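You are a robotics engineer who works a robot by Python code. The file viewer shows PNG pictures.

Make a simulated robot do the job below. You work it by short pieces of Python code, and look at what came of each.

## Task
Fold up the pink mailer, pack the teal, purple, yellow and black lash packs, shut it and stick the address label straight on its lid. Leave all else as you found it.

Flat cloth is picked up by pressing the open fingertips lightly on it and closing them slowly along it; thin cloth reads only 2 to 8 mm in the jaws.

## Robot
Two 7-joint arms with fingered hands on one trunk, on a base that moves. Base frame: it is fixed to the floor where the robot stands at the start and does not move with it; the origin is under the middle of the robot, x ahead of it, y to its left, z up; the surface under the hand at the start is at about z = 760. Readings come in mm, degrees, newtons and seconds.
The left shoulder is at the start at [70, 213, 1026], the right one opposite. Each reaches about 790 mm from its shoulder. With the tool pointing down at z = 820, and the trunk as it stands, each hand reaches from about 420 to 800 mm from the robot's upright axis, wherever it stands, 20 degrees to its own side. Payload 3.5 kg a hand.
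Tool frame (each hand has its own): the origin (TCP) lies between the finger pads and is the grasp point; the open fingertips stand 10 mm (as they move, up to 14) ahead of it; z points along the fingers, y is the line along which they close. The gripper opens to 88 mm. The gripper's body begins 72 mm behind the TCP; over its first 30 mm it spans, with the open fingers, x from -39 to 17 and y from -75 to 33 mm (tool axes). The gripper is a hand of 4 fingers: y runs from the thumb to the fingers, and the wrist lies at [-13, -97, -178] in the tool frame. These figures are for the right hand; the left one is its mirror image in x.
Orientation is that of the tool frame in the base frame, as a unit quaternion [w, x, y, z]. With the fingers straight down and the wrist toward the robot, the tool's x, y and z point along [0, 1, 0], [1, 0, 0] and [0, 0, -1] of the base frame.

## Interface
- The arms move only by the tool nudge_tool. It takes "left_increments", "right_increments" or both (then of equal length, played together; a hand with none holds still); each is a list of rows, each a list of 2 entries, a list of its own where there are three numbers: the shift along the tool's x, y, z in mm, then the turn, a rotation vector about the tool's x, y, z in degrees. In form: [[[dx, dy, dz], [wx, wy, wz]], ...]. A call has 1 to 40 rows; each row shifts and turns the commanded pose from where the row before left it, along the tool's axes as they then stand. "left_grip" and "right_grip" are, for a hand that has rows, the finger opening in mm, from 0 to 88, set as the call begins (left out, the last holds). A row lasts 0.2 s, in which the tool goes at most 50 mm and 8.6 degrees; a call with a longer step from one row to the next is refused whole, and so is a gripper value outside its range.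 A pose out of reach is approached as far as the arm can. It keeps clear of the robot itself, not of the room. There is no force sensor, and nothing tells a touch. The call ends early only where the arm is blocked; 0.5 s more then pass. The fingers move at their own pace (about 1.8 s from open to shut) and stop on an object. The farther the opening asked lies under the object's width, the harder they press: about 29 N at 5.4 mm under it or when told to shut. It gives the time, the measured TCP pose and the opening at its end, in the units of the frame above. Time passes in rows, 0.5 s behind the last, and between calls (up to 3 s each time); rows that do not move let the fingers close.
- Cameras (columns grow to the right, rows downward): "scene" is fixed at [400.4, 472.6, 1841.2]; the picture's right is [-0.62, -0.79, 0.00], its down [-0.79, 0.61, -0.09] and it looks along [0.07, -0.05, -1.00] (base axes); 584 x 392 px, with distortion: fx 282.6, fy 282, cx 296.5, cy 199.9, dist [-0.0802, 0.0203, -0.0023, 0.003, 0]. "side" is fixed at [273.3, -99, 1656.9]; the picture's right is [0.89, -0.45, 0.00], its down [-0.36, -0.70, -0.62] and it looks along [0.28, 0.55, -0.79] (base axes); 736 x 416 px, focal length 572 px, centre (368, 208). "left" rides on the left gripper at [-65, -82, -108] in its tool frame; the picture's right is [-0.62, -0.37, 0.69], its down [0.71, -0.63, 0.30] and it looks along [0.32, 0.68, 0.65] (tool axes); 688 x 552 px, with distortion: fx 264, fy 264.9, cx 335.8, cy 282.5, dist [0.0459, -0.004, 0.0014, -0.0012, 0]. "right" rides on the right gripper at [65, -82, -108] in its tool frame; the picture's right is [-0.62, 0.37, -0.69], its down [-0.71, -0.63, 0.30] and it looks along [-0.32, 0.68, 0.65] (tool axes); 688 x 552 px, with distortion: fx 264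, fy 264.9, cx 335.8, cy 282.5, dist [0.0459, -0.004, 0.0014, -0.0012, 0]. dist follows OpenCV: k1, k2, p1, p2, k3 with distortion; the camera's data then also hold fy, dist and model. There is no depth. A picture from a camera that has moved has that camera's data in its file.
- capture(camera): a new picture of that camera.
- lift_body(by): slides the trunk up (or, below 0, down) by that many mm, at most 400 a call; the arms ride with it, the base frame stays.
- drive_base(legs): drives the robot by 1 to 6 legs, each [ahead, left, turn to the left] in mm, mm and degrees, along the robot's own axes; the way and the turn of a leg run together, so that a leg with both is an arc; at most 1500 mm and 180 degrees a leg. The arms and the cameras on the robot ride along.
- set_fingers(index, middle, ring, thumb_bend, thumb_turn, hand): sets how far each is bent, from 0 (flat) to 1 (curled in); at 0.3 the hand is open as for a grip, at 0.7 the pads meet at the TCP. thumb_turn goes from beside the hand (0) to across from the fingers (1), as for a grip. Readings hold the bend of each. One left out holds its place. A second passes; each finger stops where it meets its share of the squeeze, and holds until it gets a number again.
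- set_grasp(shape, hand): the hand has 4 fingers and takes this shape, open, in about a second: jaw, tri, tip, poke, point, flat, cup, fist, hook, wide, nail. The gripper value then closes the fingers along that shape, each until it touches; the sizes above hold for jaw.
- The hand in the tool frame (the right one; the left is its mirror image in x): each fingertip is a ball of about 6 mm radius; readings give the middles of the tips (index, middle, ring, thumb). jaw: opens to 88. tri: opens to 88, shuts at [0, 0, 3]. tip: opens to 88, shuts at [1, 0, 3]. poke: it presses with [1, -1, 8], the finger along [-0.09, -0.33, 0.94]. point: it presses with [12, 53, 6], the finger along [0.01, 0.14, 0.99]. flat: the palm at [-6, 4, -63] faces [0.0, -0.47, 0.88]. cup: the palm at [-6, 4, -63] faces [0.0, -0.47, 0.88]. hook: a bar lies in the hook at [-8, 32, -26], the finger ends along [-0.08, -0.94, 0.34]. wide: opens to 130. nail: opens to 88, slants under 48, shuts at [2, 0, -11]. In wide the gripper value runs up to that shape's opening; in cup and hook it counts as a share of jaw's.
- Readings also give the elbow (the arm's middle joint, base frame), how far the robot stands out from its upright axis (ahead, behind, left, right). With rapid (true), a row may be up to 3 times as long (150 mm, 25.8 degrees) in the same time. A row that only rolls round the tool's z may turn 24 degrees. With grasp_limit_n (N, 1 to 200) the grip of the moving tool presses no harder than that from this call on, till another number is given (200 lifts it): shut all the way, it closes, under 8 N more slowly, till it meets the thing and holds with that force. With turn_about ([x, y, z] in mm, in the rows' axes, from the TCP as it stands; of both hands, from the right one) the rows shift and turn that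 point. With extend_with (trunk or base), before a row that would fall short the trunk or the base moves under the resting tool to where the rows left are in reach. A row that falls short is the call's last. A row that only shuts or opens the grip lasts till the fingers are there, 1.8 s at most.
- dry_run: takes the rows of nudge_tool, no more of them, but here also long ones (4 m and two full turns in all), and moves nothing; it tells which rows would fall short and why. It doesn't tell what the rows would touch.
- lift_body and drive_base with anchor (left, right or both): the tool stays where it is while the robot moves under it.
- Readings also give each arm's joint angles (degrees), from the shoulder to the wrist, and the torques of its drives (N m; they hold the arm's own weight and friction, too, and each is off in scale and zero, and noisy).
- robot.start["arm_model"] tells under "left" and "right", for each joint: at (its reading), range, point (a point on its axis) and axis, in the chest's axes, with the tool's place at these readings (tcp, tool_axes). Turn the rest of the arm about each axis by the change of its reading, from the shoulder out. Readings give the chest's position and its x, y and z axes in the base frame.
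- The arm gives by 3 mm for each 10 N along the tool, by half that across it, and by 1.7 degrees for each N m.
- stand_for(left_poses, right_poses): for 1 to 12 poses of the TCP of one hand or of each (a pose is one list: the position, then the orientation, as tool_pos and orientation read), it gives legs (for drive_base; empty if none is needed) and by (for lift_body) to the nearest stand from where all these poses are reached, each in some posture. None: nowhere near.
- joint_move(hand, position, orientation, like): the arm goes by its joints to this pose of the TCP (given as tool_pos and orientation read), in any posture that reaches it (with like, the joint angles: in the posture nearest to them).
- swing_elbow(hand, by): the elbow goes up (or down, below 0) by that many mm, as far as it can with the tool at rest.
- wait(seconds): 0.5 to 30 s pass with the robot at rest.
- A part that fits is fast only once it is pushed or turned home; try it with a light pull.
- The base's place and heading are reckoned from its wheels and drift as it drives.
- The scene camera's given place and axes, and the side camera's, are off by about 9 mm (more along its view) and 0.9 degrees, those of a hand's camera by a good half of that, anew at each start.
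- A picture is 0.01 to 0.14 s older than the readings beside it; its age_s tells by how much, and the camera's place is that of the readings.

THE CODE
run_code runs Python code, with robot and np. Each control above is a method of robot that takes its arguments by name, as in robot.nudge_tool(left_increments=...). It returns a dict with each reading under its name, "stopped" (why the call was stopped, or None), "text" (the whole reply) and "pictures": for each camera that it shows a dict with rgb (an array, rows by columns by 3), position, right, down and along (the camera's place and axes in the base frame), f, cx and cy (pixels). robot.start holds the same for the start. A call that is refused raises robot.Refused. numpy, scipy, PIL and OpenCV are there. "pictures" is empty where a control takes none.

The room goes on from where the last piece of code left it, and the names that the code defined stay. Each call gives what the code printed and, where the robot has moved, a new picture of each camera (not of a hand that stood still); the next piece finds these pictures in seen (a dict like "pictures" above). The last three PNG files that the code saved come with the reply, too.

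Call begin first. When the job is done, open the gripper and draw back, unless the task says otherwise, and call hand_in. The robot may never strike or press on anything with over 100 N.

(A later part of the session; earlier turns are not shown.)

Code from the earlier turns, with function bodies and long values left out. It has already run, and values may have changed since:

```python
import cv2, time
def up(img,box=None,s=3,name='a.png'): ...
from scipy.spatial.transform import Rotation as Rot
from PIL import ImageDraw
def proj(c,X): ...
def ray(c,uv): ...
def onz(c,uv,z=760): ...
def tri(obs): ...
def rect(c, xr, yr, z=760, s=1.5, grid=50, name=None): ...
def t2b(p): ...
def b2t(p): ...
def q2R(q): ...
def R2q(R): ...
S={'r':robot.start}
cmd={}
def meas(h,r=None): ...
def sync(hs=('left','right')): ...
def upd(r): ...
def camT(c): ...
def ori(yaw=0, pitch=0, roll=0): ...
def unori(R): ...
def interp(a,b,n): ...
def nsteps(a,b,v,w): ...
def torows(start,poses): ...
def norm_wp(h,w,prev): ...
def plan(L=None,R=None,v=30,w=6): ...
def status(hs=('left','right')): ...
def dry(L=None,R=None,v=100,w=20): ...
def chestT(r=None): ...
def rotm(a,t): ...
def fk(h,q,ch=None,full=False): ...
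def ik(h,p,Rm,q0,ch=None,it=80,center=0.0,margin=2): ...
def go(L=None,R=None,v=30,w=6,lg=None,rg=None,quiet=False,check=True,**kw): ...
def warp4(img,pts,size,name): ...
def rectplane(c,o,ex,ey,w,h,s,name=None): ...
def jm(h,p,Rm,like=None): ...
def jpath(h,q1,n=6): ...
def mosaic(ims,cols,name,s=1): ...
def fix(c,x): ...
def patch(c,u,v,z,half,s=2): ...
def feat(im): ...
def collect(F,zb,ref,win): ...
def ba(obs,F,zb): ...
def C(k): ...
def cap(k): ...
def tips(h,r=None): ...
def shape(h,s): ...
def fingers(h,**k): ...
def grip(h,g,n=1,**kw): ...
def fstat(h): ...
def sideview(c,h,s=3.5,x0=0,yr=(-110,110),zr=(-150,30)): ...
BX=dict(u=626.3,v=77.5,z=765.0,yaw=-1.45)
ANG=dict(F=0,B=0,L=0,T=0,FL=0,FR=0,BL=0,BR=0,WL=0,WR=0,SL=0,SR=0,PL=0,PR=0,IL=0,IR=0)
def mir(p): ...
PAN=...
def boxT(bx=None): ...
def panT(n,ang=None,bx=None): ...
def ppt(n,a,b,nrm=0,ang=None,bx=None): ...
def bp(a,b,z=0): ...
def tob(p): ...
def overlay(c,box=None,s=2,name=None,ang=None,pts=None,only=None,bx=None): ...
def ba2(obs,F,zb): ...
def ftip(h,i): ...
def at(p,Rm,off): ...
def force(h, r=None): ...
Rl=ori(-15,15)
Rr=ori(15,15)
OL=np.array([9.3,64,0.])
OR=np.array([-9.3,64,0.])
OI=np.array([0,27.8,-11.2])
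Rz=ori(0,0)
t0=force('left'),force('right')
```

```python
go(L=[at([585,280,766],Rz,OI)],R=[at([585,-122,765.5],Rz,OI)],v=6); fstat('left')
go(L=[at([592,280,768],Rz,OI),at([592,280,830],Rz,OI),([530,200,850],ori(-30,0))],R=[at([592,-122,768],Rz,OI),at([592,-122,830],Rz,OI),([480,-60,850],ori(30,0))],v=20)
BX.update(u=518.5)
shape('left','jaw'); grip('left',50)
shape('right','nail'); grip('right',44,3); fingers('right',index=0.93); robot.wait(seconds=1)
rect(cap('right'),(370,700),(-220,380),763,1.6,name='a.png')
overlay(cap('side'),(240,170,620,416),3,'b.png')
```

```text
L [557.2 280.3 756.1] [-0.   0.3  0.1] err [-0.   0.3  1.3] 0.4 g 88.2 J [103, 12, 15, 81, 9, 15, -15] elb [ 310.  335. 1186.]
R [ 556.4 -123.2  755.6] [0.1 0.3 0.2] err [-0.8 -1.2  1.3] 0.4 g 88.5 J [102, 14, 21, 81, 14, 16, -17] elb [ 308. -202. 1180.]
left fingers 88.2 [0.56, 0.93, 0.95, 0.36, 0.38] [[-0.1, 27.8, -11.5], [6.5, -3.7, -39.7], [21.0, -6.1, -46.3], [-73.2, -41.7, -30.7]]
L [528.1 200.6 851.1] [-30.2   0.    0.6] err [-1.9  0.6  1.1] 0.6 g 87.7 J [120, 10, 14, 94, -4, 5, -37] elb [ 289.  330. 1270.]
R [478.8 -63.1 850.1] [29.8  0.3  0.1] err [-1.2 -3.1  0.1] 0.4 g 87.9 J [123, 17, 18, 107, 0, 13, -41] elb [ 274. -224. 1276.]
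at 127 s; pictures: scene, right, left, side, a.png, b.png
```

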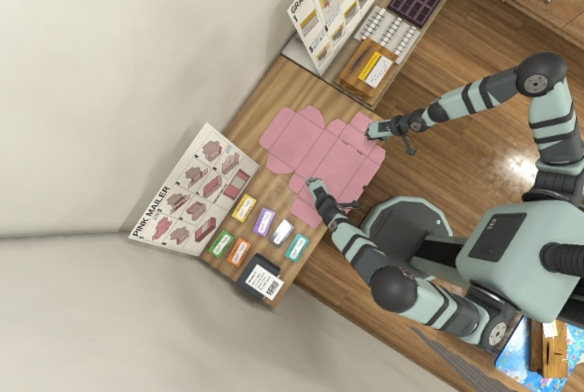

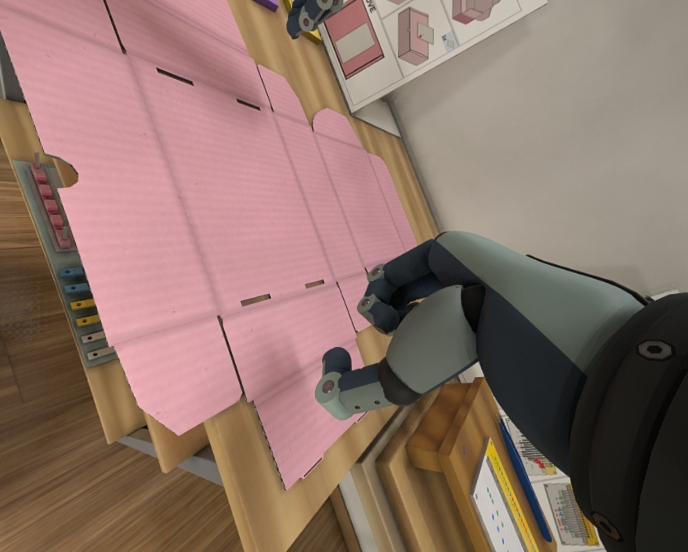

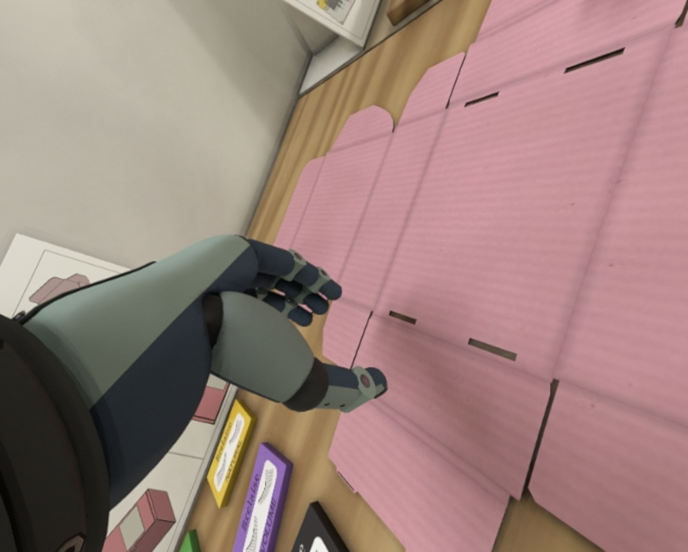

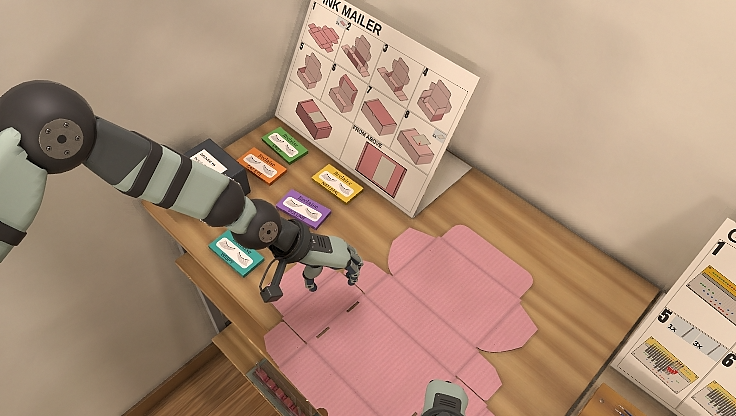

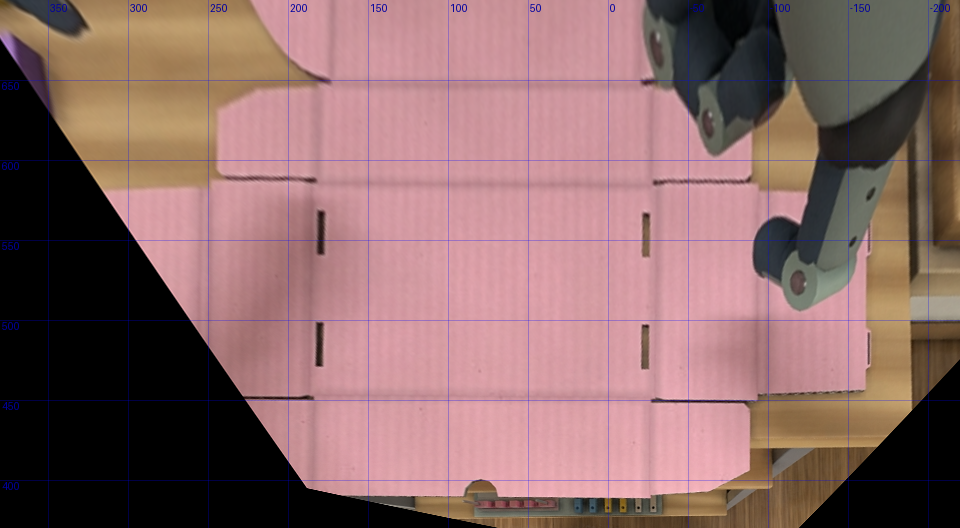

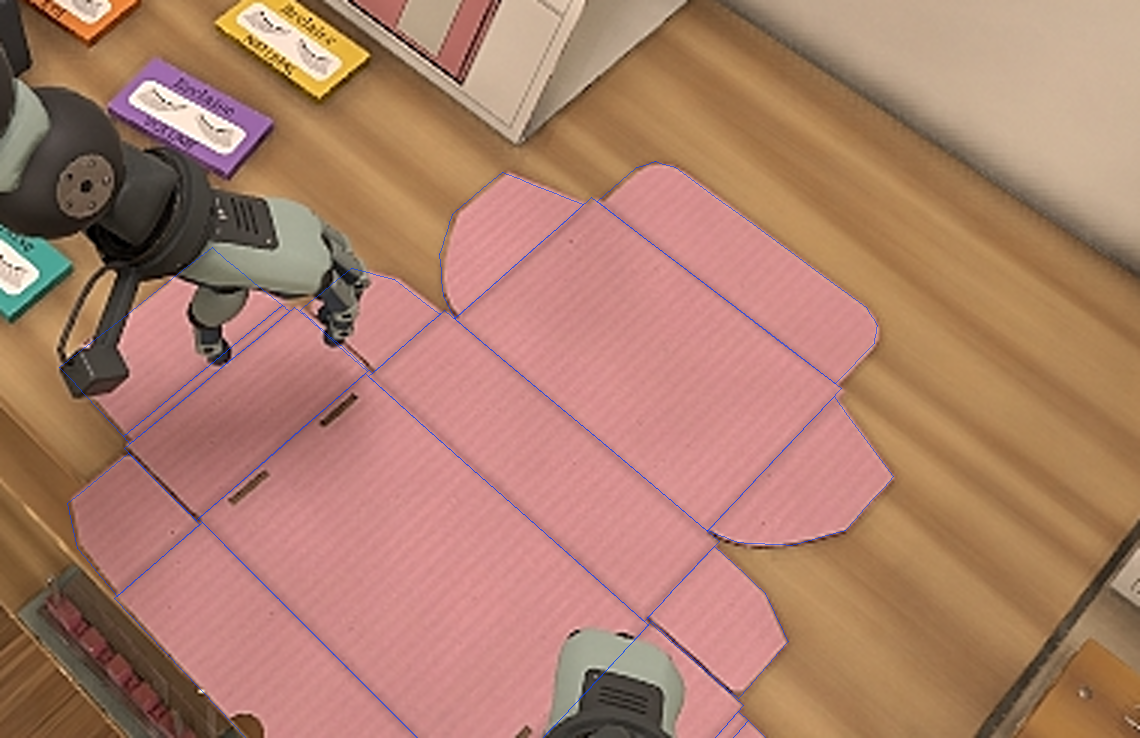

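```python
BX.update(u=519.3,v=78.5,yaw=-0.3)
r=upd(robot.wait(seconds=0.5)); fstat('right'); TO=np.array([0.3,-29.4,-11.5])
Rr=ori(10,25); Rl=ori(-70,0)
go(L=[(bp(0,62,40),Rl),bp(0,62,16)],R=[at(bp(-150,-65,50),Rr,TO),at(bp(-148,-65,-14),Rr,TO)],v=20); t0=force('left')
go(L=[bp(0,62,5.5)],R=[at(bp(-122,-65,-14),Rr,TO)],v=5); print(np.round(force('left')-t0,1))
def wallpt(n,r,b,th,nrm=-8.0,ang=None):
    a0=PAN[n][1][0]; sg=PAN[n][2][0]
    return ppt(n,a0+sg*r,b,nrm,{**(ang or {}),n:th})
t1=force('right')
go(R=[at(wallpt('F',56,-65,th),Rr,TO) for th in range(0,31,5)],v=6); print(np.round(force('right')-t1,1))
overlay(cap('right'),None,1.5,'a.png',ang=dict(F=30))
```

```text
right fingers 16.8 [0.93, 0.93, 0.95, 0.38, 1.0] [[3.8, -10.6, -37.6], [-7.5, -2.8, -38.8], [-21.0, -6.4, -45.6], [1.2, -28.9, -11.3]]
L [519.4 139.8 779.1] [-69.9  -0.3   0.3] err [-0.2 -0.7  0.1] 0.4 g 50.1 J [100, 5, 11, 68, -24, -18, -63] elb [ 315.  301. 1178.]
R [400.6  18.3 752.7] [10.3 24.9  0. ] err [-1.4 -1.2  1.7] 0.3 g 16.8 J [90, 3, 30, 112, 20, 81, -12] elb [ 317. -142. 1126.]
L [520.  140.3 771.8] [-70.    0.1   0.4] err [ 0.3 -0.2  3.3] 0.5 g 49.6 J [98, 5, 11, 67, -25, -18, -64] elb [ 316.  301. 1170.]
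R [426.7  18.4 752.4] [10.3 24.9  0. ] err [-1.3 -0.9  1.4] 0.3 g 16.8 J [92, 1, 27, 108, 18, 75, -11] elb [ 318. -135. 1141.]
[-4.1  0.6 -1.3  0.7  0.6 -0.3 -0.1]
R [431.1  19.4 786.1] [10.3 25.1 -0. ] err [-0.8  0.1  0. ] 0.3 g 18.0 J [96, 6, 32, 113, 22, 75, -13] elb [ 317. -156. 1166.]
[ 2.6  0.2  2.  -0.2 -0.3  0.6  0.1]
at 134 s; pictures: scene, right, left, side, a.png
```

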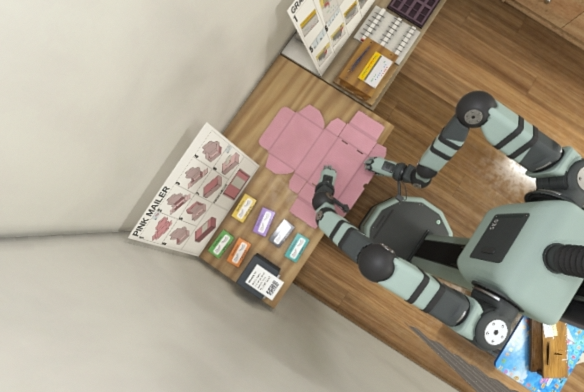

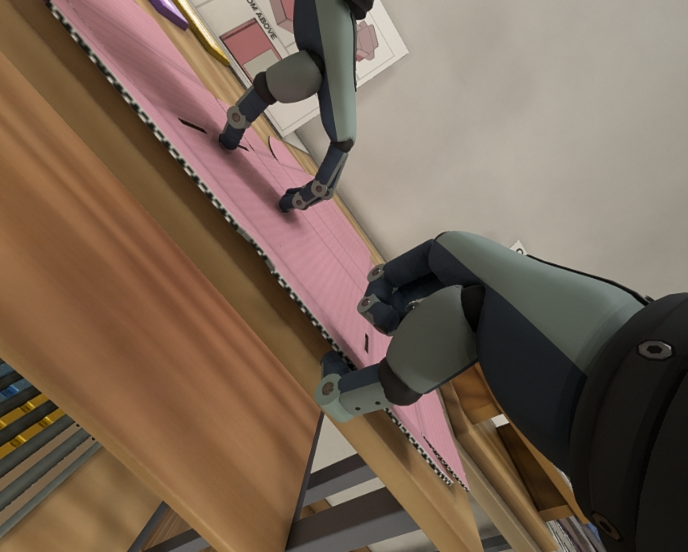

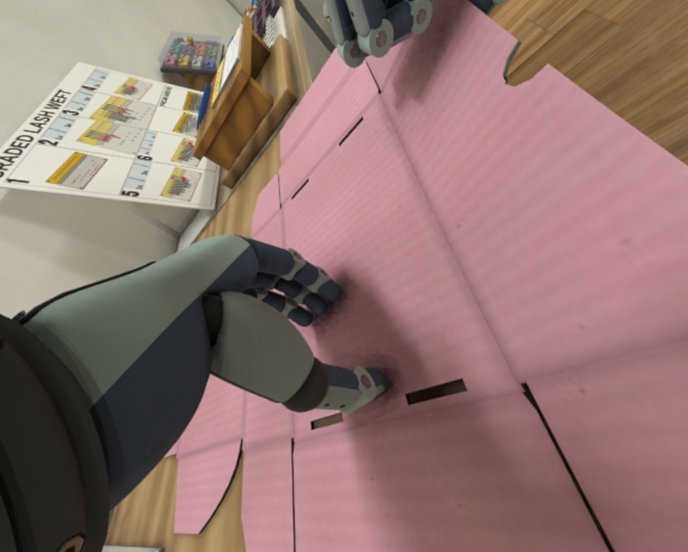

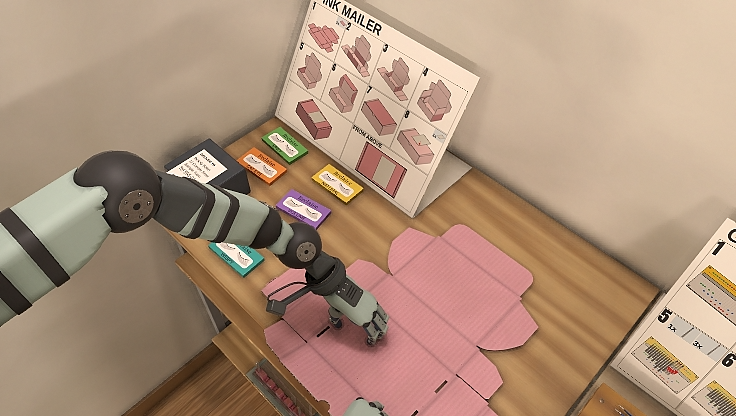

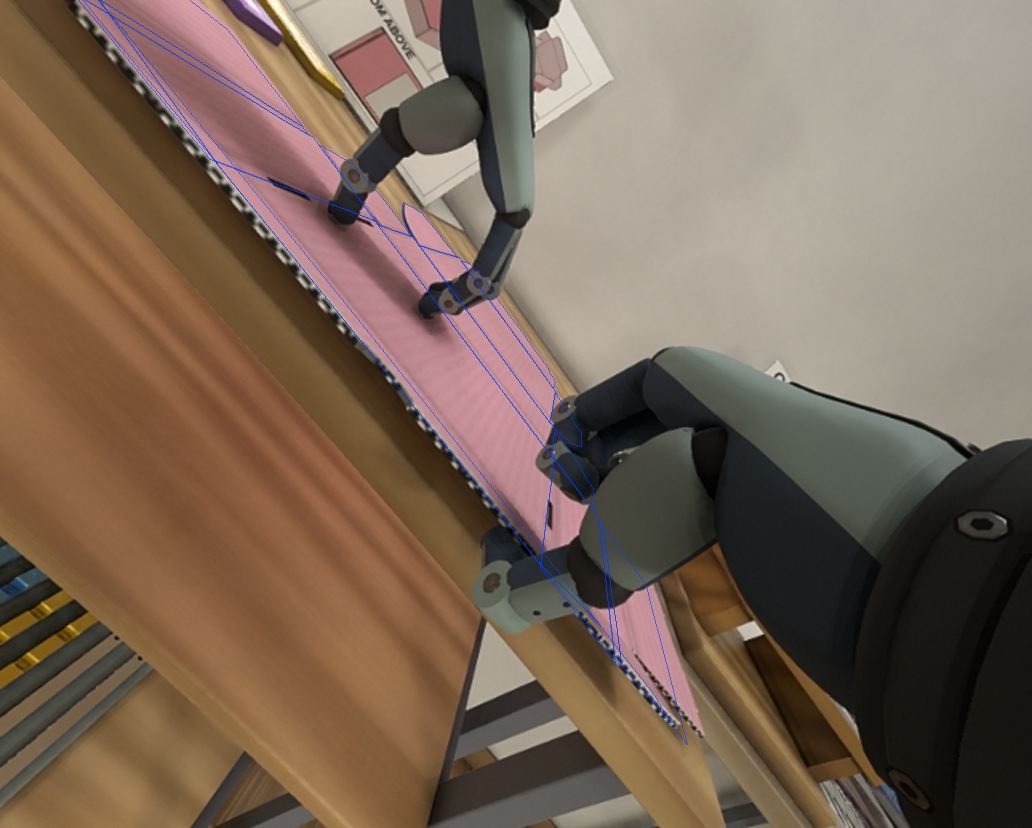

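```python
go(L=[bp(0,62,4)],quiet=True)
go(R=[at(wallpt('F',np.interp(th,[30,90],[56,50]),-65,th),ori(10,np.interp(th,[30,90],[25,12])),TO) for th in range(35,91,5)],v=6); t1=force('right')
i1=overlay(cap('left'),None,1.3,ang=dict(F=90))
Rr=ori(10,12)
go(R=[at(wallpt('F',50,-65,th),Rr,TO) for th in range(85,19,-5)],v=6); print(np.round(force('right')-t1,1))
i2=overlay(cap('left'),None,1.3,ang=dict(F=60))
mosaic([i1,i2],2,'a.png')
```

```text
R [474.5  18.4 809.5] [10.3 12.6  0. ] err [-1.5 -0.6  1.6] 0.6 g 18.1 J [102, 12, 42, 106, 30, 48, -17] elb [ 312. -187. 1196.]
R [433.4  19.1 768.9] [10.  12.5  0. ] err [-0.8 -0.1  1.5] 0.5 g 16.1 J [96, 10, 39, 109, 30, 57, -14] elb [ 315. -174. 1168.]
[-3.9 -0.2 -2.5  1.9  0.6 -0.7 -0.2]
at 141 s; pictures: scene, right, left, side, a.png
```

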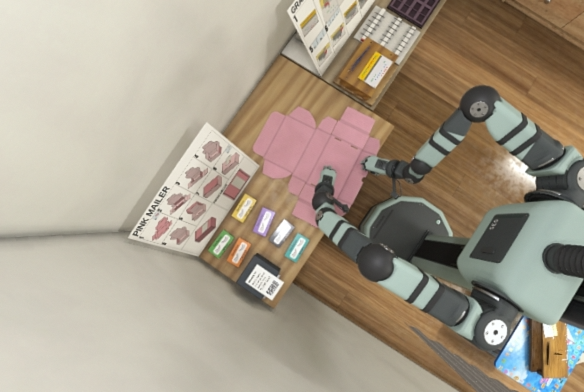

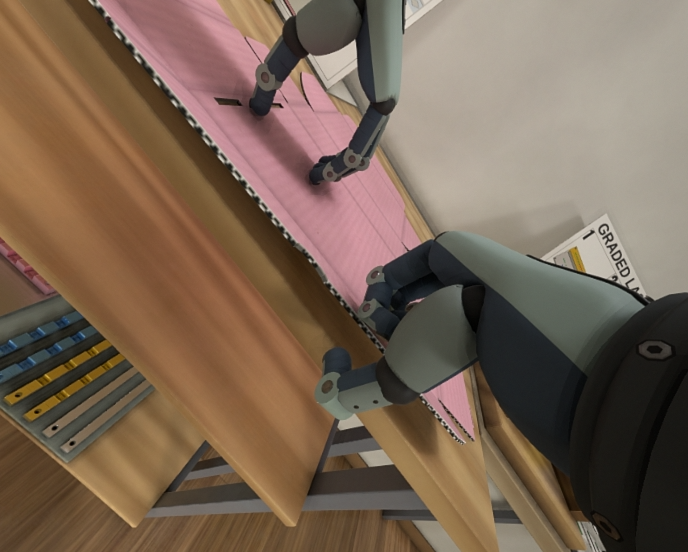

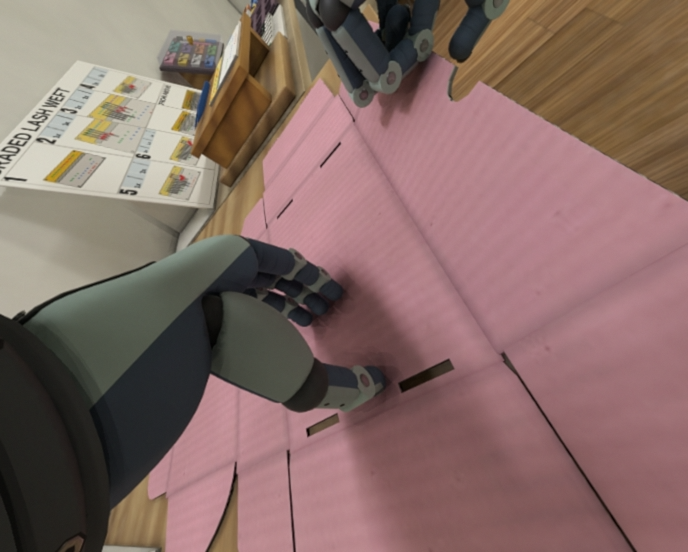

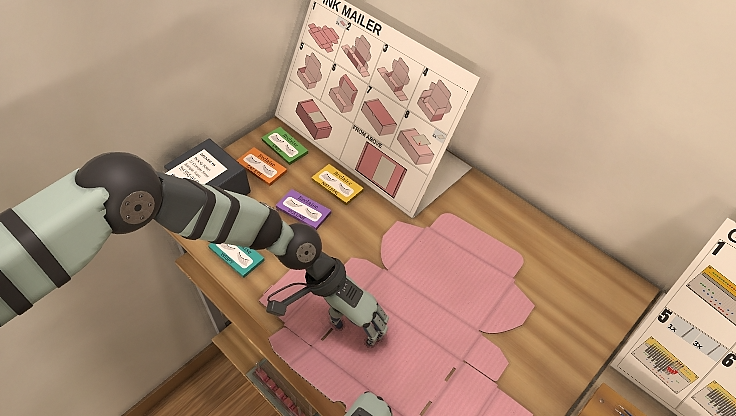

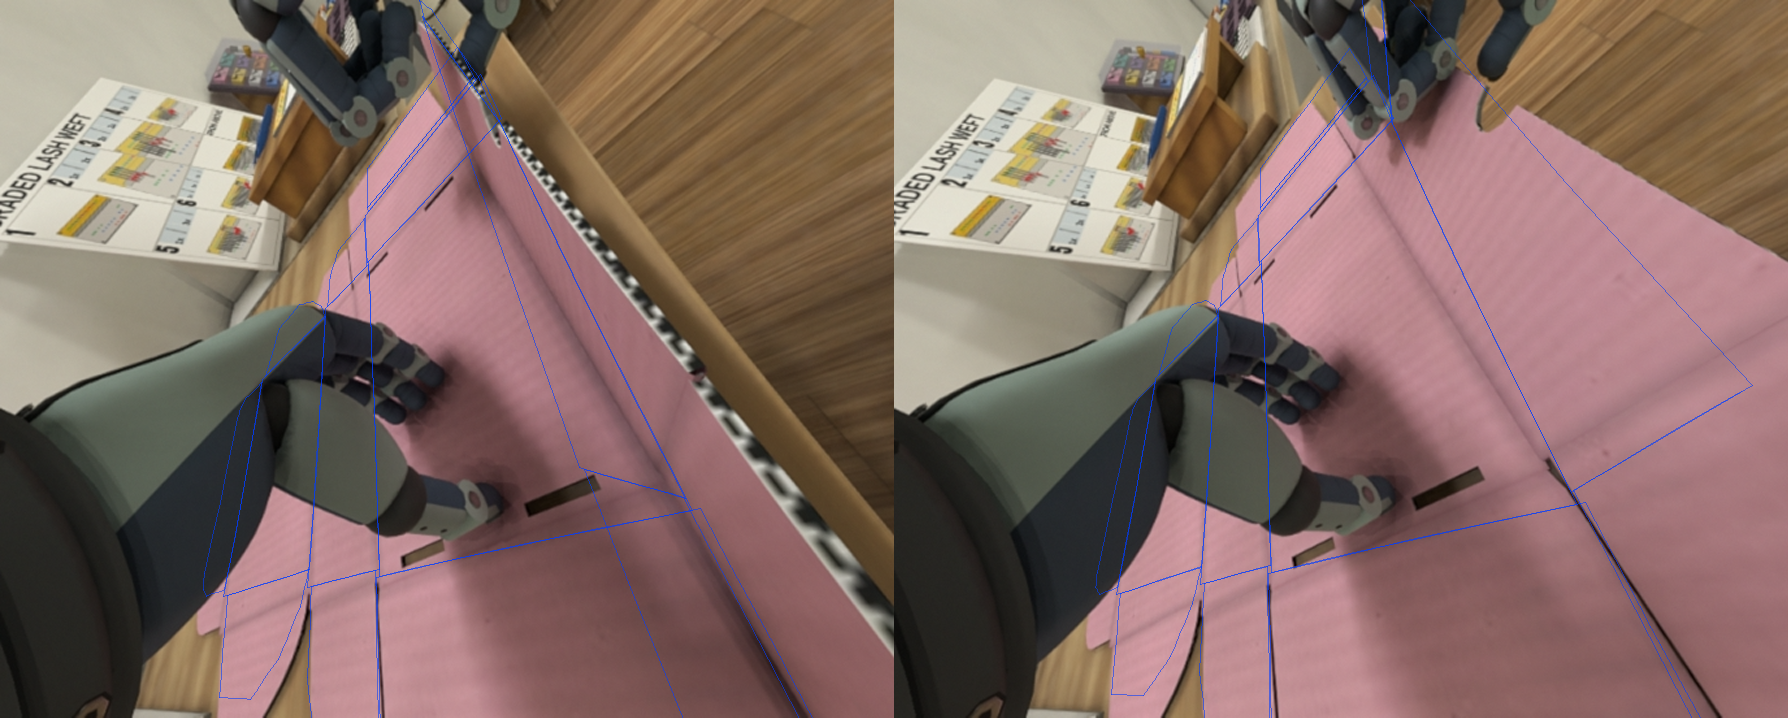

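```python
from scipy.optimize import minimize
def masks(c):
    im=cv2.GaussianBlur(c['rgb'].astype(np.float32),(0,0),0.6); R_,G_,B_=im[...,0],im[...,1],im[...,2]
    rg=(R_-G_)/(R_+5); bg=(B_-G_)/(G_+5)
    pink=(rg>0.17)&(bg>-0.12)&(bg<0.3)&(R_>60)
    wood=(rg>0.08)&(bg<-0.2)&(R_>50)
    return pink,wood
def silh(c,ang,bx,ss=1):
    h,w=c['rgb'].shape[:2]; M=np.zeros((h,w),np.uint8)
    for n in PAN:
        Rm,t=panT(n,ang,bx); V=np.c_[np.array(PAN[n][3]),np.zeros(len(PAN[n][3]))]@Rm.T+t
        V=np.concatenate([np.linspace(V[i],V[(i+1)%len(V)],5)[:-1] for i in range(len(V))])
        d=V-c['position']; z=d@c['along']; V=V+np.maximum(0,0.46*np.hypot(d@c['right'],d@c['down'])-z)[:,None]*c['along']
        uv=proj(c,V); uv=uv[np.isfinite(uv).all(1)]
        if len(uv)>2: cv2.fillPoly(M,[np.round(uv*16).astype(np.int32)],255,cv2.LINE_AA,4)
    return M
def fit(cs,free,apply=True,step=None,near=25,maxfev=500):
    data=[]
    for c in cs:
        pk,wd=masks(c); m0=cv2.dilate(silh(c,{}, BX),np.ones((2*near+1,2*near+1),np.uint8))>0
        W=(wd.astype(np.float32)-(pk&m0))*(1.0 if 'tool' not in c and c['f']!=264 else 0.25)
        data.append((c,W))
    def un(x):
        bx=dict(BX); an={}
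        for k,val in zip(free,x): (bx if k in('u','v','z','yaw','pitch','roll') else an)[k]=val
        return an,bx
    def cost(x):
        an,bx=un(x); return sum(float((silh(c,an,bx)*W).sum())/255 for c,W in data)
    x0=np.array([BX.get(k,0) if k in('u','v','z','yaw','pitch','roll') else ANG[k] for k in free],float)
    st=np.array([dict(u=5,v=5,z=2,yaw=2,pitch=2,roll=2).get(k,10) for k in free],float)
    for rep in range(2):
        s=minimize(cost,x0,method='Nelder-Mead',options=dict(initial_simplex=np.vstack([x0,x0+np.diag(st)]),xatol=0.15,fatol=2,maxfev=maxfev)); x0=s.x; st=-st/2
    an,bx=un(x0); print('fit',{k:round(float(v),1) for k,v in zip(free,x0)})
    if apply: BX.update(bx); ANG.update(an)
go(R=[at(bp(-160,-65,10),Rr,TO),at(bp(-170,-100,90),ori(25,0),TO)],v=15)
BX.update(u=526,v=80,yaw=7); ANG['F']=40
cs=[cap('side'),cap('right'),cap('left'),cap('scene')]
t=time.time(); fit(cs,['u','v','yaw','F']); print(time.time()-t)
mosaic([overlay(cs[1],None,1.3),overlay(cs[2],None,1.3)],2,'a.png'); overlay(cs[0],(240,170,620,416),3,'b.png')
```

```text
R [375.8  -9.3 842.9] [24.8 -0.   0. ] err [ 0.2 -0.8  1.4] 0.2 g 16.5 J [115, 21, 38, 127, 26, 37, -27] elb [ 283. -232. 1257.]
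fit {'u': 536.2, 'v': 78.2, 'yaw': 6.8, 'F': 32.1}
11.036058187484741
at 144 s; pictures: scene, right, left, side, a.png, b.png
```

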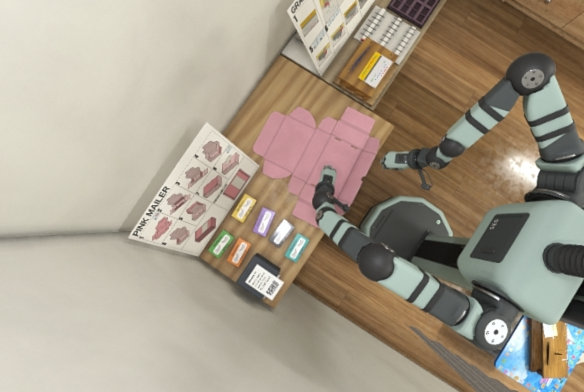

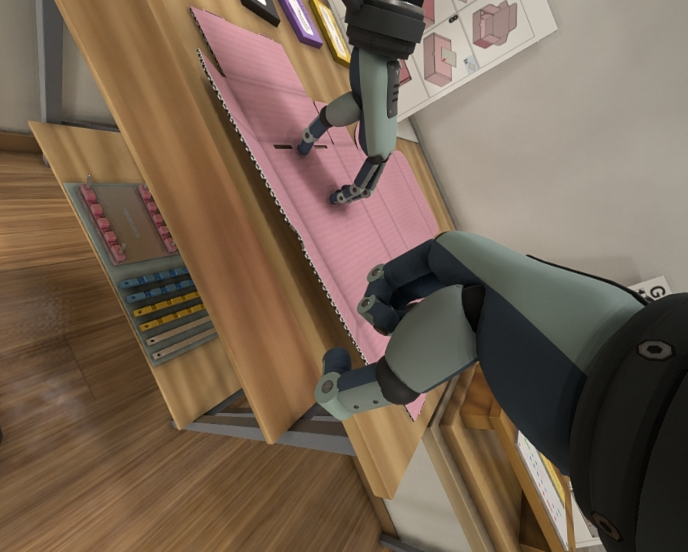

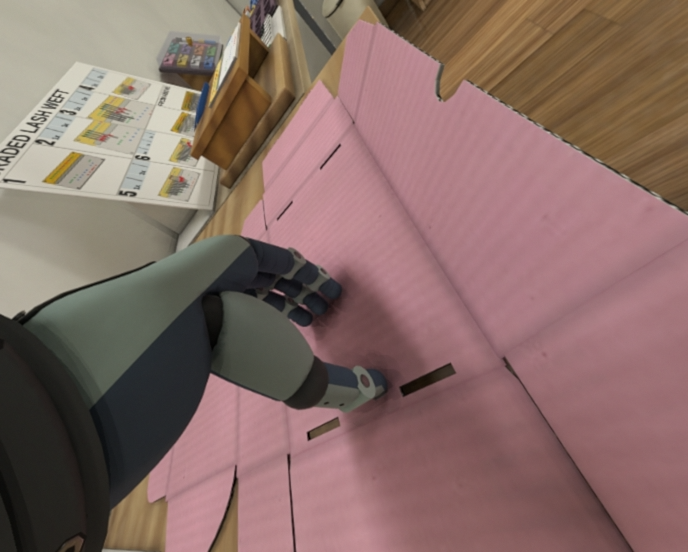

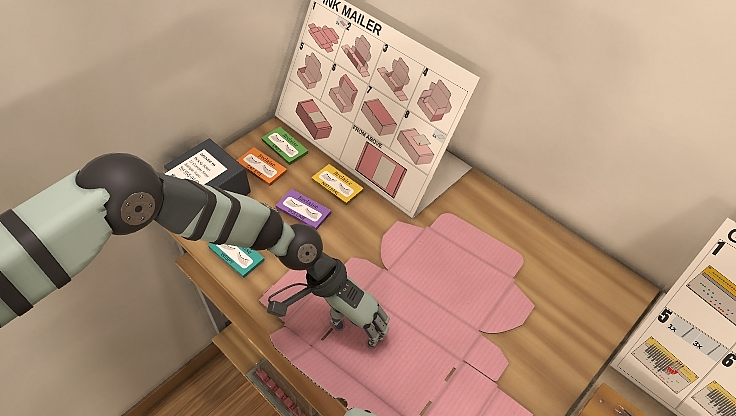

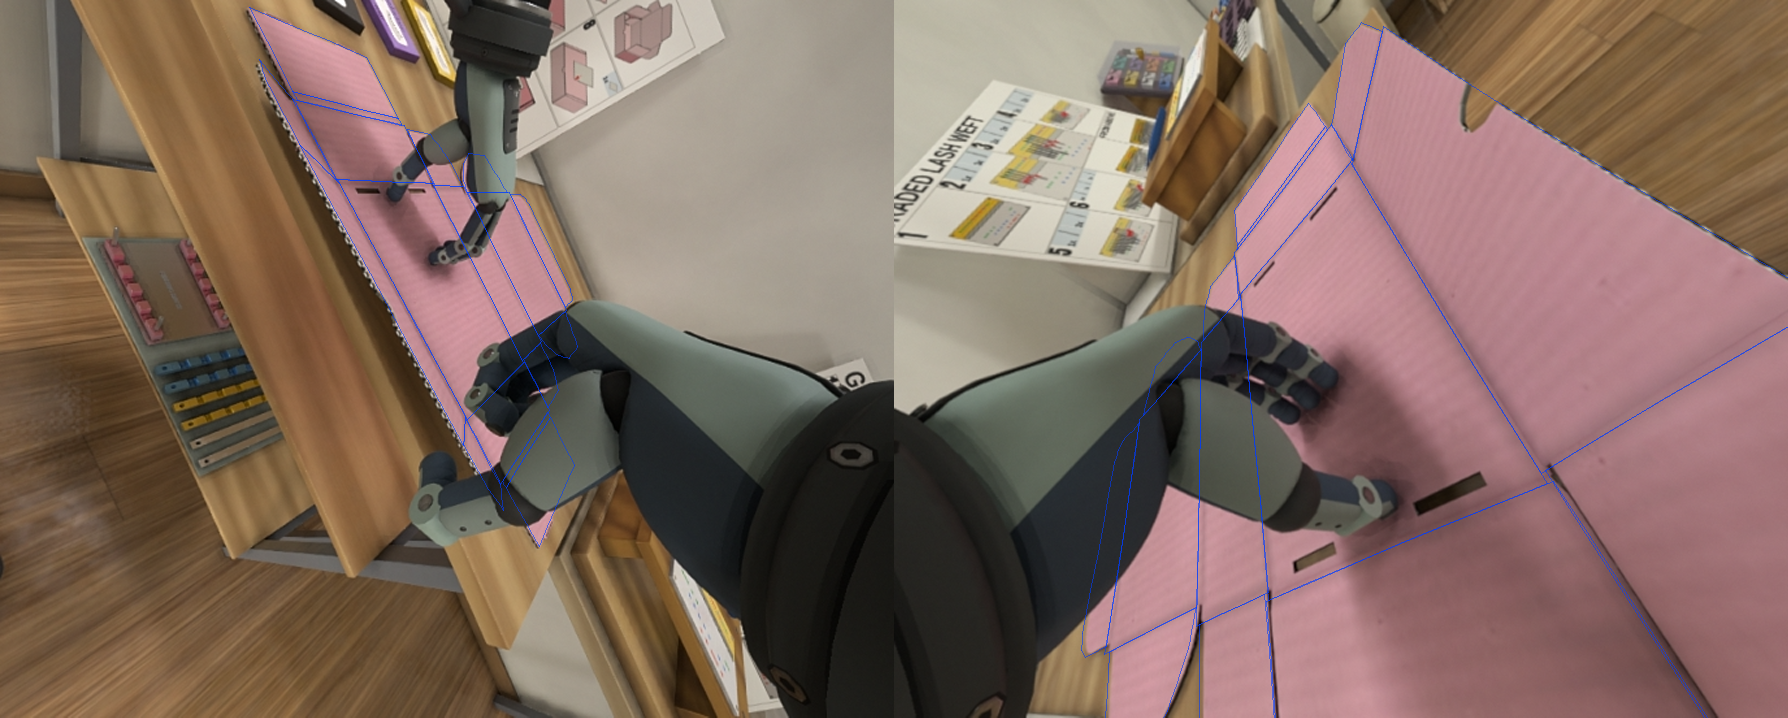

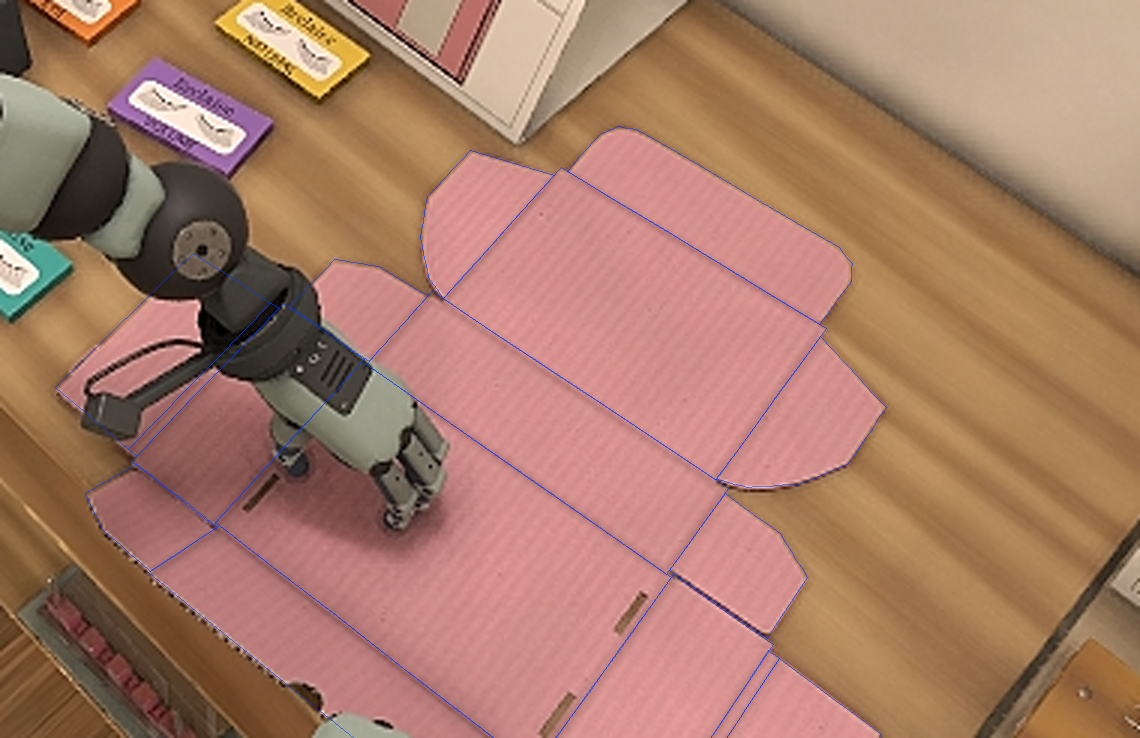

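```python
def handsph(h,tp=None):
    tp=np.array(tp if tp is not None else S['r'][h+'_fingertips'],float); sg=1 if h=='right' else -1
    if sg<0: tp=tp*[-1,1,1]
    out=[]
    def cp(n,a,b,r,k=3):
        for t in np.linspace(0,1,k): out.append((n,np.array(a,float)*(1-t)+np.array(b,float)*t,r))
    cp('wrist',(-13,-60,-130),(-13,-70,-142),38,2); cp('wrist',(-13,-97,-178),(-13,-97,-178),48,1)
    cp('cam',(69,-90,-116),(69,-90,-116),21,1); cp('cam',(25,-72,-125),(55,-85,-120),9,3)
    for x in(-25,-10,4): cp('palm',(x,-45,-97),(x,-10,-92),15,3); cp('palm',(x,5,-84),(x,30,-71),12,3)
    for i,(n,x) in enumerate((('index',5),('middle',-9),('ring',-23))):
        m=np.array([x,33,-68.]); t=tp[i]; d=t-m; D=np.linalg.norm(d); e=d/D
        nrm=np.array([0,e[2],-e[1]]); l1,l2=39,38 if D>55 else 33
        a=np.clip((l1*l1-l2*l2+D*D)/(2*D),-l1,l1); pip=m+e*a+nrm*np.sqrt(max(l1*l1-a*a,0))
        dip=(pip+t)/2+ (nrm*0.5+e*0.5)*(0 if D>70 else 3 if D>55 else 9)
        cp(n,m,pip,7.5,4); cp(n,dip,dip,7.5,1); cp(n+'tip',t,t,6,1); cp(n,(pip+dip)/2,(dip+t)/2,6.5,2)
    m=np.array([0,-14,-76.]); t=tp[3]; d=t-m; D=np.linalg.norm(d); e=d/D; nrm=np.array([0,-e[2],e[1]]); bul=np.sqrt(max(88**2-D*D,0))*0.28
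    mc=m+d*0.42+nrm*bul*0.8; ip=m+d*0.83+nrm*bul*0.8
    cp('thenar',m,(m+mc)/2,16,2); cp('thumb',mc,mc,10,1); cp('thumb',(mc+ip)/2,ip,7.5,2); cp('thumbtip',t,t,6,1)
    return [o[0] for o in out],np.array([o[1] for o in out])*[sg,1,1],np.array([o[2] for o in out],float)
def polydist(Pl,poly):
    poly=np.array(poly,float); d=np.array([cv2.pointPolygonTest(poly.astype(np.float32),(float(x),float(y)),True) for x,y in Pl[:,:2]])
    return np.hypot(np.maximum(-d,0),Pl[:,2]+0.9)-0.9
OBST={'table':((421,-190,730),(965,660,761.2)),'desk2':((525,-900,600),(965,-190,765)),'wbox':((545,-420,760),(760,-205,830)),'packs':((450,348,760),(770,625,778)),'printer':((470,500,760),(610,630,850)),'tray':((380,-190,560),(900,600,670))}
def clear(h,pose,ang=None,bx=None,tp=None,thr=6,skip=()):
    nm,Cn,Rn=handsph(h,tp); W=pose[0]+Cn@pose[1].T; res={}
    def add(o,d):
        for n,x in zip(nm,d):
            if x<thr and n not in skip and o not in skip: res[n+'/'+o]=min(res.get(n+'/'+o,99),round(float(x)))
    for n in PAN:
        Rm,t=panT(n,ang,bx); add(n,polydist((W-t)@Rm,PAN[n][3])-Rn)
    for o,(lo,hi) in OBST.items():
        q=np.maximum(np.array(lo)-W,W-np.array(hi)); add(o,np.linalg.norm(np.maximum(q,0),axis=1)+np.minimum(q.max(1),0)-Rn)
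    db=(W-[775,0,761])@np.array([-0.889,0,0.458]); add('board',np.hypot(np.maximum(db,0),np.maximum(232-W[:,1],0))-Rn)
    return res
def handgap(pl,pr,tl=None,tr=None):
    n1,C1,R1=handsph('left',tl); n2,C2,R2=handsph('right',tr); A=pl[0]+C1@pl[1].T; B=pr[0]+C2@pr[1].T
    D=np.linalg.norm(A[:,None]-B[None],axis=2)-R1[:,None]-R2[None]; i,j=np.unravel_index(D.argmin(),D.shape); return round(D.min()),n1[i],n2[j]
def drawhand(im,c,h,box,s):
    nm,Cn,Rn=handsph(h); p,Rm=meas(h); W=p+Cn@Rm.T; d=ImageDraw.Draw(im,'RGBA')
    for w,r in zip(W,Rn):
        x,y=(proj(c,w)-box[:2]+0.5)*s; rr=r*c['f']/((w-c['position'])@c['along'])*s
        if np.isfinite(x): d.ellipse([x-rr,y-rr,x+rr,y+rr],outline=(255,255,0,160))
    return im
c=cs[1]; box=(260,0,460,240); drawhand(overlay(c,box,4,only=[]),c,'left',box,4).save('a.png')
JAW=np.array([[5,49,2],[-9,50,3],[-23,50,0],[0,-50,1.]])
def scoop(th,tilt=15,yaw=0):
    # right hand: z to the left, y along the outer normal of a lid at angle th
    y=np.array([np.sin(np.radians(th)),0,-np.cos(np.radians(th))]); z=np.array([0,1.,0]); M=np.array([np.cross(y,z),y,z]).T
    return Rot.from_euler('Z',yaw+BX['yaw'],degrees=True).as_matrix()@Rot.from_euler('X',-tilt,degrees=True).as_matrix()@M
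q=np.array(S['r']['right_joint angles'])
for thB,thh,tl,el in((15,45,15,0),(30,50,15,15),(50,60,15,17),(80,80,15,17),(100,95,15,17),(125,105,15,17)):
    an=dict(B=thB,L=el,WR=12); pose=at(ppt('WR',205,-112,-8,an),scoop(thh,tl,-10),JAW[0])
    q,e,ea,elb=ik('right',*pose,q,center=0.1); print(thB,np.round(pose[0]),np.round(q),round(e,1),round(ea,1),np.round(elb),clear('right',pose,an,tp=JAW))
```

```text
15 [712.  -2. 825.] [ 76.  11.  58.  26.   0. -35.  34.] 52.2 2.6 [ 303. -178. 1068.] {'index/WR': 0, 'indextip/WR': 0, 'middle/WR': 2}
30 [686.  -6. 872.] [ 79.  12.  58.  26.   0. -37.  30.] 13.8 0.8 [ 306. -183. 1081.] {'index/WR': 0, 'indextip/WR': 0, 'middle/WR': 0, 'middletip/WR': 2, 'ring/WR': 3, 'ringtip/WR': 3}
50 [645. -12. 899.] [ 86.  25.  53.  53.  -9. -22.  26.] 0.0 0.0 [ 297. -247. 1119.] {'index/WR': 0, 'indextip/WR': 0, 'middle/WR': -1, 'middletip/WR': -1, 'ring/WR': -2, 'ringtip/WR': -3}
80 [573. -24. 905.] [ 88.  39.  48.  78. -26.  -7.   3.] 0.0 0.0 [ 264. -312. 1124.] {'index/WR': 2, 'indextip/WR': 0, 'middle/WR': -2, 'middletip/WR': -3, 'ring/WR': -5, 'ringtip/WR': -6}
100 [526. -33. 887.] [ 78.  45.  53.  83. -37.  -9. -18.] 0.0 0.0 [ 238. -335. 1088.] {'index/WR': 3, 'indextip/WR': 0, 'middle/WR': -2, 'middletip/WR': -4, 'ring/WR': -5, 'ringtip/WR': -6}
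125 [476. -41. 849.] [ 63.  48.  61.  83. -44. -16. -35.] 0.0 0.0 [ 207. -347. 1042.] {'indextip/WR': 0, 'index/WR': 4, 'middle/WR': -4, 'middletip/WR': -7, 'ring/WR': -6, 'ringtip/WR': -1}
at 144 s; pictures: a.png
```

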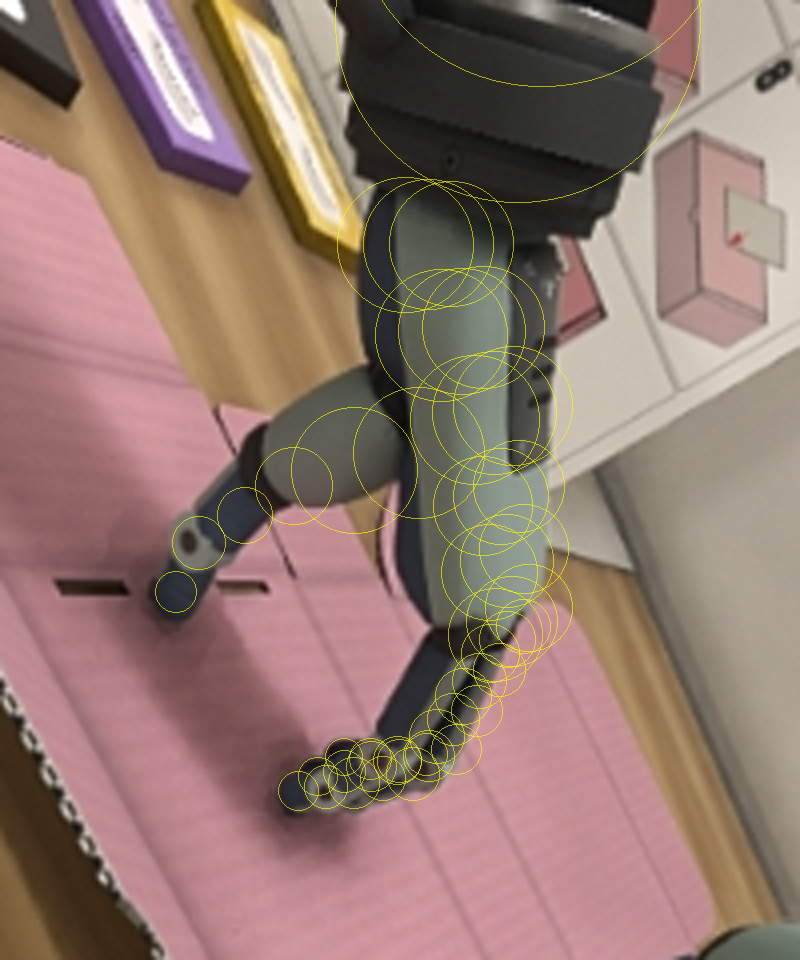

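```python
fstat('left'); status()
go(L=[cmd['left'][0]+[0,0,40],([460,170,880],ori(-60,0))],R=[([420,-120,900],ori(25,0))],v=20)
shape('right','jaw'); grip('right',88)
def drive(a,l=0,t=0):
    before={h:meas(h) for h in cmd}; r=upd(robot.drive_base(legs=[[a,l,t]]))
    for h in cmd:
        m=meas(h); dR=m[1]@before[h][1].T; cmd[h]=(cmd[h][0]+m[0]-before[h][0],dR@cmd[h][1])
    print('base',np.round(b2t([*r['robot x, y, heading'][:2],0]),1),r['robot x, y, heading'][2],'chest z',r['chest position'][2]); status()
drive(75)
cs=[cap('side'),cap('right'),cap('left')]
fit(cs[1:],['u','v','yaw','F']); fit(cs[:1],['u','v','yaw'],apply=False)
q=np.array(S['r']['right_joint angles'])
for thB,thh,tl,el in((15,45,15,0),(30,50,15,15),(50,60,15,17),(80,80,15,17),(100,95,15,17),(125,105,15,17)):
    an=dict(B=thB,L=el,WR=12); pose=at(ppt('WR',205,-112,-8,an),scoop(thh,tl,-10),JAW[0])
    q,e,ea,elb=ik('right',*pose,q,center=0.1); print(thB,np.round(pose[0]),np.round(q),round(e,1),round(ea,1),np.round(elb))
```

```text
left jaw 53.7 [0.47, 0.47, 0.47, 0.44, 1.0] [[-4.8, 30.9, 3.5], [9.6, 31.1, 4.1], [23.1, 31.4, 0.7], [0.3, -33.1, 2.8]]
L [521.7 138.9 772.9] [-70.    0.2   0.5] err [ 2.1 -1.6  5.9] 0.6 g 53.7 J [98, 5, 12, 66, -25, -18, -64] elb [ 317.  302. 1171.]
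R [375.8  -9.3 842.9] [24.8 -0.   0. ] err [ 0.2 -0.8  1.4] 0.2 g 16.5 J [115, 21, 38, 127, 26, 37, -27] elb [ 283. -232. 1257.]
L [460.4 170.5 882.6] [-59.9  -0.1   0. ] err [0.4 0.5 2.6] 0.2 g 50.2 J [126, 10, 8, 103, -22, -6, -59] elb [ 275.  328. 1302.]
R [ 419.9 -120.9  899.1] [24.7  0.1  0. ] err [-0.1 -0.9 -0.9] 0.4 g 16.5 J [131, 45, 28, 125, 22, 18, -50] elb [ 204. -339. 1280.]
base [27.7 71.   0. ] 17.8 chest z 1153.9
L [534.9 170.4 881.7] [-60.2  -0.2   0.2] err [ 0.8 -0.6  1.6] 0.4 g 50.2 J [126, 10, 8, 103, -22, -6, -59] elb [ 348.  326. 1304.]
R [ 493.7 -120.6  901.5] [24.8 -0.   0. ] err [ 0.  -0.8 -1. ] 0.4 g 87.1 J [131, 44, 28, 125, 22, 18, -50] elb [ 279. -341. 1277.]
fit {'u': 536.4, 'v': 78.0, 'yaw': 6.9, 'F': 33.6}
fit {'u': 534.8, 'v': 77.5, 'yaw': 6.9}
15 [712.  -2. 825.] [ 77.  17.  57.  38.  -0. -30.  31.] 0.0 0.0 [ 375. -209. 1074.]
30 [686.  -6. 872.] [ 88.  28.  52.  63.  -3. -18.  31.] 0.0 0.0 [ 368. -262. 1127.]
50 [645. -12. 899.] [ 94.  37.  48.  82. -10.  -7.  21.] 0.0 0.0 [ 347. -304. 1151.]
80 [573. -24. 905.] [ 91.  49.  45.  99. -26.   2.  -7.] 0.0 0.0 [ 308. -353. 1134.]
100 [526. -33. 887.] [ 77.  54.  50. 102. -38.  -3. -31.] 0.0 0.0 [ 279. -371. 1093.]
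125 [477. -42. 849.] [ 59.  57.  59. 100. -45. -13. -47.] 0.0 0.0 [ 247. -378. 1047.]
at 150 s; pictures: scene, right, left, side
```

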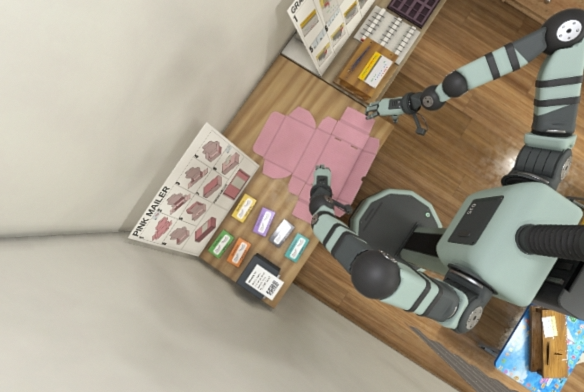

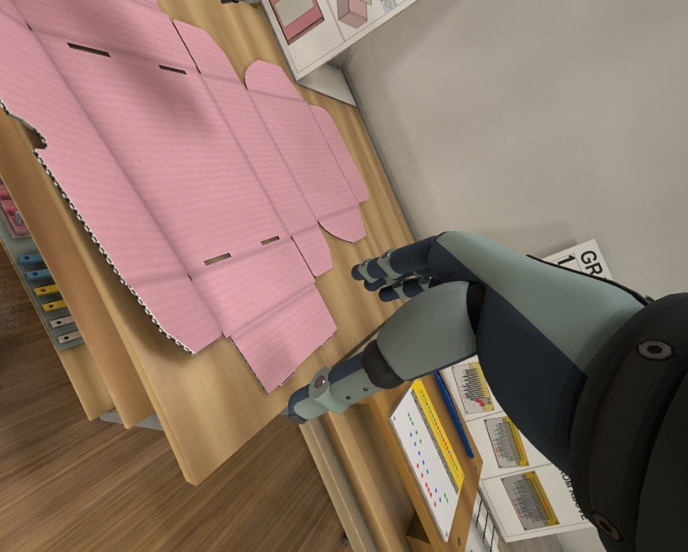

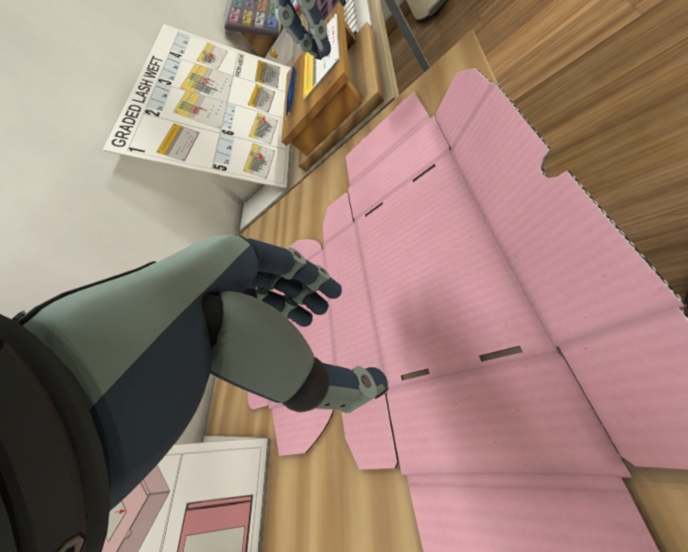

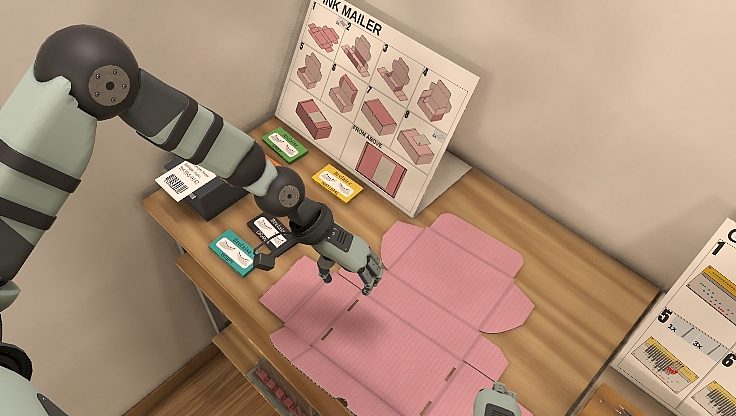

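```python
Rl=ori(-83,0)
go(L=[(bp(-100,35,70),Rl)],v=25); t0=force('left')
go(L=[bp(-100,35,38),bp(-103,35,26),bp(-106,35,15),bp(-107,35,7.5)],v=4); print(np.round(force('left')-t0,1))
cs=[cap('side'),cap('right'),cap('left'),cap('scene')]
```

```text
L [433.9  99.1 835.3] [-83.1  -0.4  -0.4] err [ 0.9 -1.7  2.3] 0.6 g 50.2 J [121, 1, 11, 112, -26, -2, -76] elb [ 359.  283. 1283.]
L [426.9  99.6 773.3] [-82.9  -0.3  -0.4] err [ 0.9 -0.3  2.8] 0.5 g 49.8 J [110, 0, 10, 106, -27, 3, -80] elb [ 380.  279. 1227.]
[-0.2 -1.1 -0.2  1.1  0.4 -0.1 -0.1]
at 156 s; pictures: scene, left, side
```

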